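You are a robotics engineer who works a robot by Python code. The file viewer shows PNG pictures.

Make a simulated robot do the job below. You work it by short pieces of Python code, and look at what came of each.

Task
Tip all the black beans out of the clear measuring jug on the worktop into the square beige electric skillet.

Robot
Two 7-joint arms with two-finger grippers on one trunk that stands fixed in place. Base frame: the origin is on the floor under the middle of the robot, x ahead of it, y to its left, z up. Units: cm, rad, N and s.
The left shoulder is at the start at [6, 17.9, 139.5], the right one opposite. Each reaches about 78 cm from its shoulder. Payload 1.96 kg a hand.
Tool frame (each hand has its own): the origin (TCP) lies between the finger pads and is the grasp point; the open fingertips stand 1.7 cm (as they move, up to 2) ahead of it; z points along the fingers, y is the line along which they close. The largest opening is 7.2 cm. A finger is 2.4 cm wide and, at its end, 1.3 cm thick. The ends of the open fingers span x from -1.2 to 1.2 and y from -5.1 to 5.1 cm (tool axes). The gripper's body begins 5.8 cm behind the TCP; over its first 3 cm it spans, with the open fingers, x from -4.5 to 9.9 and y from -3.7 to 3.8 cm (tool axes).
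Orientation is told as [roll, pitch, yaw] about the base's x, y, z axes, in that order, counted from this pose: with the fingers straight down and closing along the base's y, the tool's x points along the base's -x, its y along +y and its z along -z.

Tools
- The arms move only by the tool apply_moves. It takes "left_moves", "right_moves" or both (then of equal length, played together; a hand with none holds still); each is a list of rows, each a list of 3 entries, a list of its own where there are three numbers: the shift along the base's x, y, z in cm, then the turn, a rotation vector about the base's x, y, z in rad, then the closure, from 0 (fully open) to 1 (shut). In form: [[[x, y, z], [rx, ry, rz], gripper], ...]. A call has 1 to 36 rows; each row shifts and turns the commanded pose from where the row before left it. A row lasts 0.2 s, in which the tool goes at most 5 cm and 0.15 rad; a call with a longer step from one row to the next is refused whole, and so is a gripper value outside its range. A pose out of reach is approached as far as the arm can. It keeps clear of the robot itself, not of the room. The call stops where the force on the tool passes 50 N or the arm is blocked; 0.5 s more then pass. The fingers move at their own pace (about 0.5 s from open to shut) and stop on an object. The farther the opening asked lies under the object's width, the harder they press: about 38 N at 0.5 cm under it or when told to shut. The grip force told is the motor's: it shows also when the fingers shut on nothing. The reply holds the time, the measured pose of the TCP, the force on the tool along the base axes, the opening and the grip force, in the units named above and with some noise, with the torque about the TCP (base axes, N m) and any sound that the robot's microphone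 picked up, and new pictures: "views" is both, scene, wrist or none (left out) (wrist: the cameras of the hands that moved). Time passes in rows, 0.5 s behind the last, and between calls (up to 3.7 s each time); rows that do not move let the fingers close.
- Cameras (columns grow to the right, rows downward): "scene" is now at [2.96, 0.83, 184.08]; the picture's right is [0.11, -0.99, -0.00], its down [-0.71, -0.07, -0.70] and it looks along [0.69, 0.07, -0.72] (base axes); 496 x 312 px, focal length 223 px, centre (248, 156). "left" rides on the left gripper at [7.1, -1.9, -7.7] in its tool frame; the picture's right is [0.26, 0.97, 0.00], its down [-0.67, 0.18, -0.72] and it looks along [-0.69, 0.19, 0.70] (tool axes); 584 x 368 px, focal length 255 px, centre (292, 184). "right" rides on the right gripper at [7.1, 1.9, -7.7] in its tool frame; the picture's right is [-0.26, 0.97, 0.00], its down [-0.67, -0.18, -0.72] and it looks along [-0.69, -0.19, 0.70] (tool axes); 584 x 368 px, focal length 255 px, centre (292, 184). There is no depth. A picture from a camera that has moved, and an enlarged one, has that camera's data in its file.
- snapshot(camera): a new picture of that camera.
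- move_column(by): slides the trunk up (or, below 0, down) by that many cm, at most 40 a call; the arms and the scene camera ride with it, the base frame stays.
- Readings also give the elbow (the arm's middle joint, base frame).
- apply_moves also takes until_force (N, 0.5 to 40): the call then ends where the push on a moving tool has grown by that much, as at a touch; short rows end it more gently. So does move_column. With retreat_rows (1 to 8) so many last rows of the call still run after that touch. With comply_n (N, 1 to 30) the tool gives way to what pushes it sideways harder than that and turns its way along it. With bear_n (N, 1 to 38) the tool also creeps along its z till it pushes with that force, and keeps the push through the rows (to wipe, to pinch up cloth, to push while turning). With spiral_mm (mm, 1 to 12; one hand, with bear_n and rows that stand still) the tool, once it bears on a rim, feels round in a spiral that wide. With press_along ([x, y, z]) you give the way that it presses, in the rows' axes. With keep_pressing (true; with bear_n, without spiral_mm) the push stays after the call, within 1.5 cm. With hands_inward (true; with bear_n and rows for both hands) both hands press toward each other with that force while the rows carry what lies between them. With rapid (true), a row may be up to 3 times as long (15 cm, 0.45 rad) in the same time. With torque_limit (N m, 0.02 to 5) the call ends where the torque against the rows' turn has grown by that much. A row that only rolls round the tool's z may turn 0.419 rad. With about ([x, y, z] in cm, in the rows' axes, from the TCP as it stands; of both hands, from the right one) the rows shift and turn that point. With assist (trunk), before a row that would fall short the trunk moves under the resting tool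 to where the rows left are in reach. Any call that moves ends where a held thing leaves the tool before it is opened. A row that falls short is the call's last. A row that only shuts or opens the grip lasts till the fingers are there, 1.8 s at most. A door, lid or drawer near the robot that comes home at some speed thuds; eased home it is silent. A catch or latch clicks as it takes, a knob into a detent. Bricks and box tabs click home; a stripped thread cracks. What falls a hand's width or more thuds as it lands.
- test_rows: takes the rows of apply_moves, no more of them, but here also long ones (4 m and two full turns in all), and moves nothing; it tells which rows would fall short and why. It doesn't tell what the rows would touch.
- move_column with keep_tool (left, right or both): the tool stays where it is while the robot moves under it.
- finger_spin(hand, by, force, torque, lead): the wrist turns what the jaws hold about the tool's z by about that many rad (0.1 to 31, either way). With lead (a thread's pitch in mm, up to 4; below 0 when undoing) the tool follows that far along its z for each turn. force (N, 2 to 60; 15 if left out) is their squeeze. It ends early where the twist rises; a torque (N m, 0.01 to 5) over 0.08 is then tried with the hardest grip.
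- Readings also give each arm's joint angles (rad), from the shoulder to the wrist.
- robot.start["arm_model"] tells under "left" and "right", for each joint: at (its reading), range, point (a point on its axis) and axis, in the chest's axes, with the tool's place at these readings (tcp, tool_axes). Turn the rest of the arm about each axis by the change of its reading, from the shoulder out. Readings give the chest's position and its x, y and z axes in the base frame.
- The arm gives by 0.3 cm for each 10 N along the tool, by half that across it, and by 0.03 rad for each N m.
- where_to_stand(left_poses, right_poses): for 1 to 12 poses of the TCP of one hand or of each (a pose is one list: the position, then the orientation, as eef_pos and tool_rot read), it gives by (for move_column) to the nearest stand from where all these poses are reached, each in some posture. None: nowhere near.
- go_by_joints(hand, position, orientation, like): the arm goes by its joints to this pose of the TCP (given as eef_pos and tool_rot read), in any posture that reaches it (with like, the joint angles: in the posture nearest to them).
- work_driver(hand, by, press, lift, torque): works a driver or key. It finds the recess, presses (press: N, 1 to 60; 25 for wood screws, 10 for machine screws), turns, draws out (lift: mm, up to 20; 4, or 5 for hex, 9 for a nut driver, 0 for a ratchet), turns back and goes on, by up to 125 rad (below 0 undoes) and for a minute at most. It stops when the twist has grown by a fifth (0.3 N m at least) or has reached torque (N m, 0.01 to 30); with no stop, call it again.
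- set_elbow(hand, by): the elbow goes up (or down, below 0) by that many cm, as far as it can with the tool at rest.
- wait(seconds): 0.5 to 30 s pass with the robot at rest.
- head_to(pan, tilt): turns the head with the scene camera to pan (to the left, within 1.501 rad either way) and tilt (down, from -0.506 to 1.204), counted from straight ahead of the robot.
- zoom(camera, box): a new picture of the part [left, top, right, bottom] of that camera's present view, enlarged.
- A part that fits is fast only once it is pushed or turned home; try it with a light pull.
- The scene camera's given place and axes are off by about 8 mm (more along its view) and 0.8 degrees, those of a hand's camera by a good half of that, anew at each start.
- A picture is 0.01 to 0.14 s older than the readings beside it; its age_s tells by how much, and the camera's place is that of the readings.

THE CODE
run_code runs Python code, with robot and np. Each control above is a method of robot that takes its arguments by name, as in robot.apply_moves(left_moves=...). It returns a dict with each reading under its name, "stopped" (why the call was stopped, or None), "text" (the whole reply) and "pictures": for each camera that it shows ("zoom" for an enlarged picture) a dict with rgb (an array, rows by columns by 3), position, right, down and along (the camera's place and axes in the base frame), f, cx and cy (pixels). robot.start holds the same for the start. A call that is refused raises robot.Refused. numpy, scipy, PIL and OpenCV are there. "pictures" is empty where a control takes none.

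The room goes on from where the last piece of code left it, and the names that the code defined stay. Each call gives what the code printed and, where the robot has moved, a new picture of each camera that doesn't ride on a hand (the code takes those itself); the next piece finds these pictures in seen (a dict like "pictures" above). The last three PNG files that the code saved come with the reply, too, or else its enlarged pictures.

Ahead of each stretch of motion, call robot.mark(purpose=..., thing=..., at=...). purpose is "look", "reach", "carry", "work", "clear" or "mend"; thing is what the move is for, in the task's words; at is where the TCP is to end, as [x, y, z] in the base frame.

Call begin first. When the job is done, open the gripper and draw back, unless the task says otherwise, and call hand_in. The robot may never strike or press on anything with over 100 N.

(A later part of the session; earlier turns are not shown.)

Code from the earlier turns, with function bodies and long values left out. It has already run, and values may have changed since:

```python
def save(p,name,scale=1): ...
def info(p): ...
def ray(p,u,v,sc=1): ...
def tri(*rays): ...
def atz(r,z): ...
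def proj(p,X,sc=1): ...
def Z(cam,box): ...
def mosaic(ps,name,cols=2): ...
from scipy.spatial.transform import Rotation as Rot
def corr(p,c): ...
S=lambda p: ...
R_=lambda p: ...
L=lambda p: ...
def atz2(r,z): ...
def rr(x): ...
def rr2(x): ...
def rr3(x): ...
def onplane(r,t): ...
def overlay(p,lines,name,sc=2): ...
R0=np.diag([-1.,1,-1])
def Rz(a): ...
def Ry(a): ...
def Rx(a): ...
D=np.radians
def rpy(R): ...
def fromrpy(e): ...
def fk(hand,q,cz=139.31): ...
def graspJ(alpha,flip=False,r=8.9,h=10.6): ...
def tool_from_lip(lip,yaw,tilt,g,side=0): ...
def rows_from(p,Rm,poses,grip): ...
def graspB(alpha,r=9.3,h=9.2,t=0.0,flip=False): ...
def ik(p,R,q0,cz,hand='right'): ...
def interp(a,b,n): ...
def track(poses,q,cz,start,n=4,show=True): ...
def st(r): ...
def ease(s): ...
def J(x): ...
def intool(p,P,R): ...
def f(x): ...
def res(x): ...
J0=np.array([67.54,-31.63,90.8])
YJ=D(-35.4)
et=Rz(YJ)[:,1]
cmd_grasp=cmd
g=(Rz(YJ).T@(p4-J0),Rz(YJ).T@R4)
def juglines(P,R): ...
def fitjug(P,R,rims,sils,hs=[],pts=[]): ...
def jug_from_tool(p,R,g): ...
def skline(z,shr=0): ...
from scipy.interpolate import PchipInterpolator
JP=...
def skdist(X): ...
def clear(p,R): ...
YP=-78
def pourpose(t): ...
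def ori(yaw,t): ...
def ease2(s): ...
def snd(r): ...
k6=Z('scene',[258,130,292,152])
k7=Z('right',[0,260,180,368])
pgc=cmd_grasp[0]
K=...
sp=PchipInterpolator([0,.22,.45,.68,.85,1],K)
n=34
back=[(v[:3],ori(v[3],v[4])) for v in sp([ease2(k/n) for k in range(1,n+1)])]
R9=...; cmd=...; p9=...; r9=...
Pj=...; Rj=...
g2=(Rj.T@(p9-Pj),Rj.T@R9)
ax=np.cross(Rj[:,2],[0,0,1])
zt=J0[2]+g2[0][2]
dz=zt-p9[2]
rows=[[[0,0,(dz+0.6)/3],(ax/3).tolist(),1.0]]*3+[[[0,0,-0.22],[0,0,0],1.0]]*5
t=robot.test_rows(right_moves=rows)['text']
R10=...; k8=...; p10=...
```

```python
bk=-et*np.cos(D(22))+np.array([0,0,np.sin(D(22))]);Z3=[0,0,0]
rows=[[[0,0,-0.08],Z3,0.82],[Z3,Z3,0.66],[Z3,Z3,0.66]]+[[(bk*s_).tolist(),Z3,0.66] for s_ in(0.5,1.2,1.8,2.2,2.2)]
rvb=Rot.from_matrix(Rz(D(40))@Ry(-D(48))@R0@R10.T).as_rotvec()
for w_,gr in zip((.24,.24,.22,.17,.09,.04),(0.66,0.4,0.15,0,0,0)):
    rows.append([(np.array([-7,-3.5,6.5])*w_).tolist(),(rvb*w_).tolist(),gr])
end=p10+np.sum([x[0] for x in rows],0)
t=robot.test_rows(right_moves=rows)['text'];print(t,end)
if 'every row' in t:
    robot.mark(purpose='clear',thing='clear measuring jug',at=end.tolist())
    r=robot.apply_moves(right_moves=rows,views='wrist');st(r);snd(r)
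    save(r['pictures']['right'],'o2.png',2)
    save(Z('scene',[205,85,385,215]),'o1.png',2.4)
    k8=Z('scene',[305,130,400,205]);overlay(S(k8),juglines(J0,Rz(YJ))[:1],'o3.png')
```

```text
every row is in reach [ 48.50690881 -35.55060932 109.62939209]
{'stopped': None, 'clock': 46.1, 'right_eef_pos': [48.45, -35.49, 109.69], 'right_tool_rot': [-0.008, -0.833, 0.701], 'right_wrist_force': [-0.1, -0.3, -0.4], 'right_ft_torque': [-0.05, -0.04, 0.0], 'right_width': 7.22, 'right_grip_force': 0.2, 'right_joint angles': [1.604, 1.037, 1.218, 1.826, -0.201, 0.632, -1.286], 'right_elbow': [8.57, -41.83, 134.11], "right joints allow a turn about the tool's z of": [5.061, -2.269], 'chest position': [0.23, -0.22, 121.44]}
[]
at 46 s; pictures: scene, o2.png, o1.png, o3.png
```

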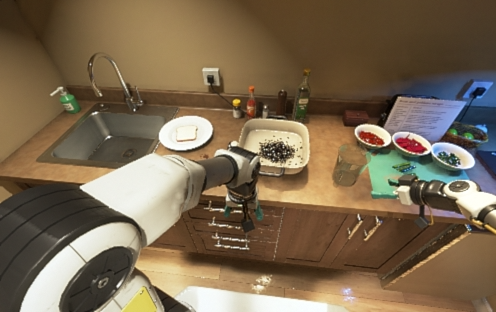

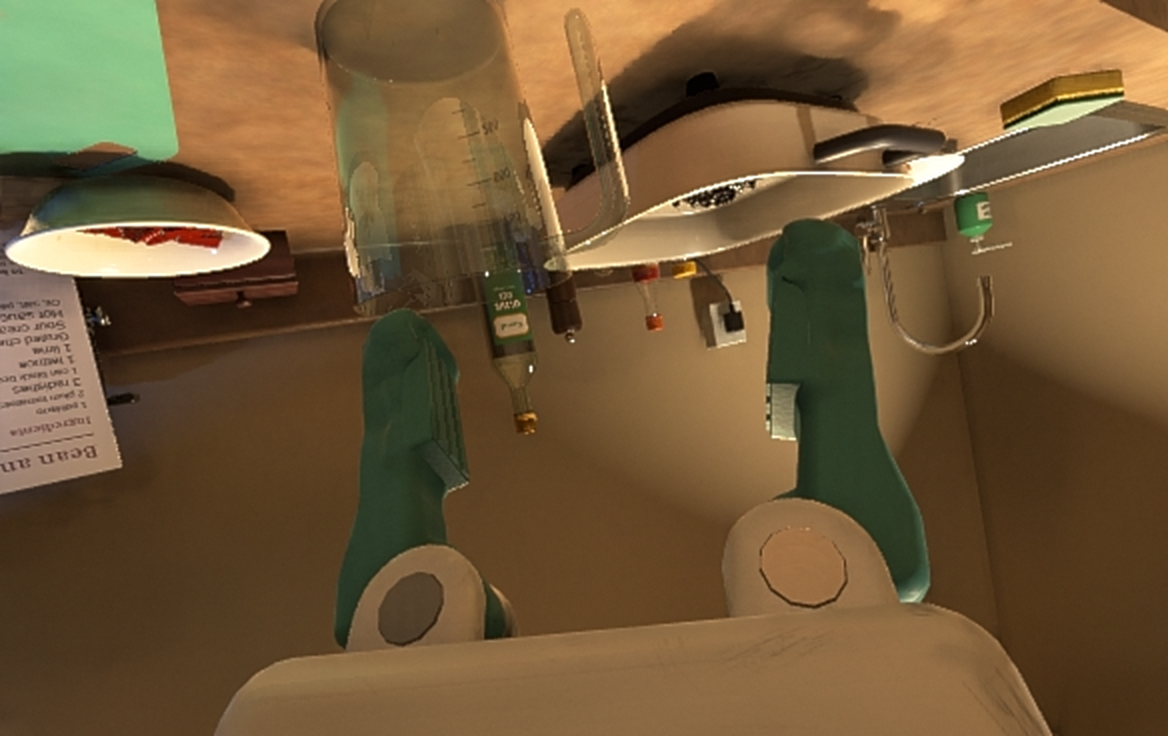

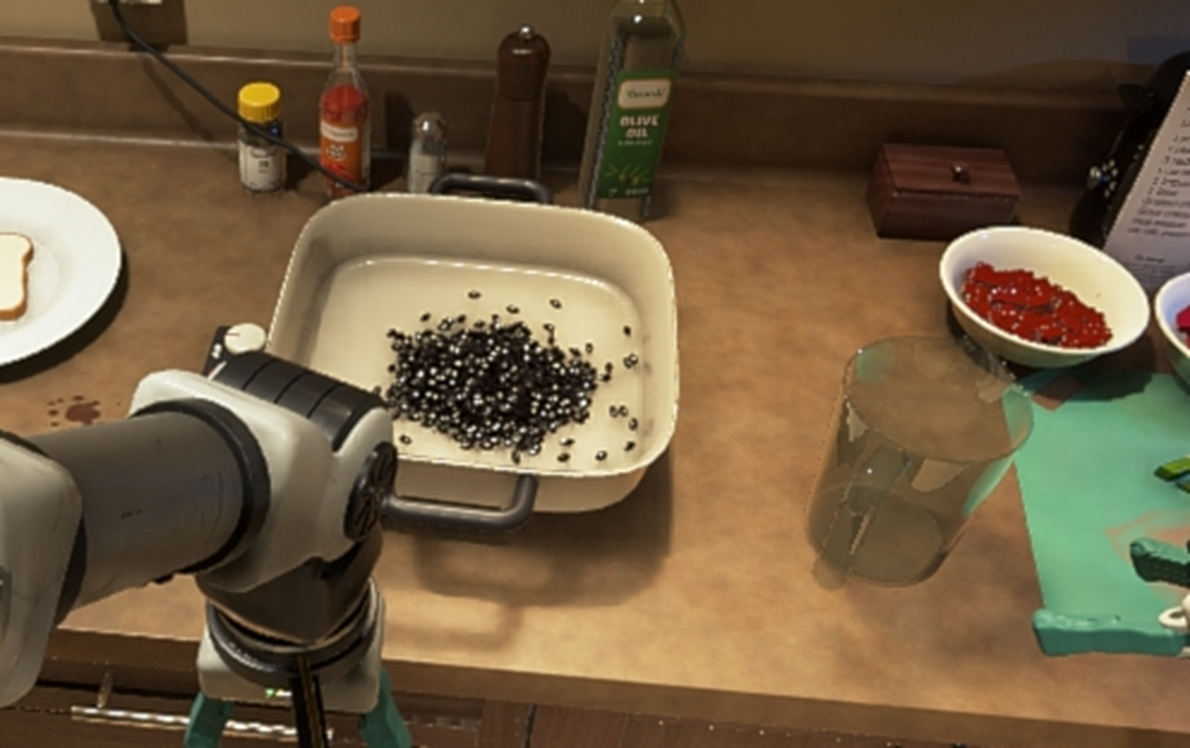

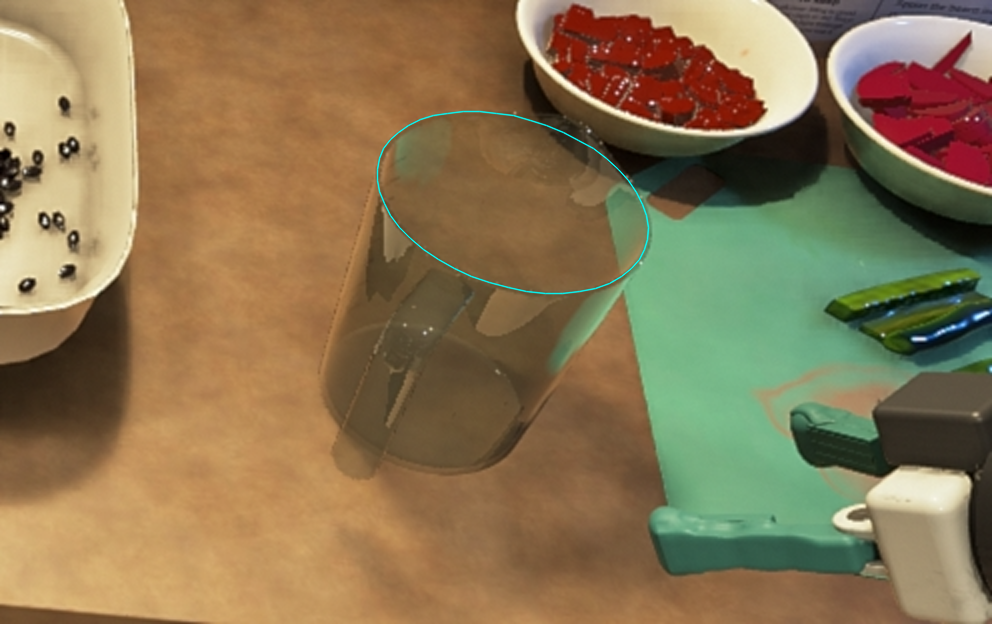

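Request:
hand_in()

```text
Handed in.
```

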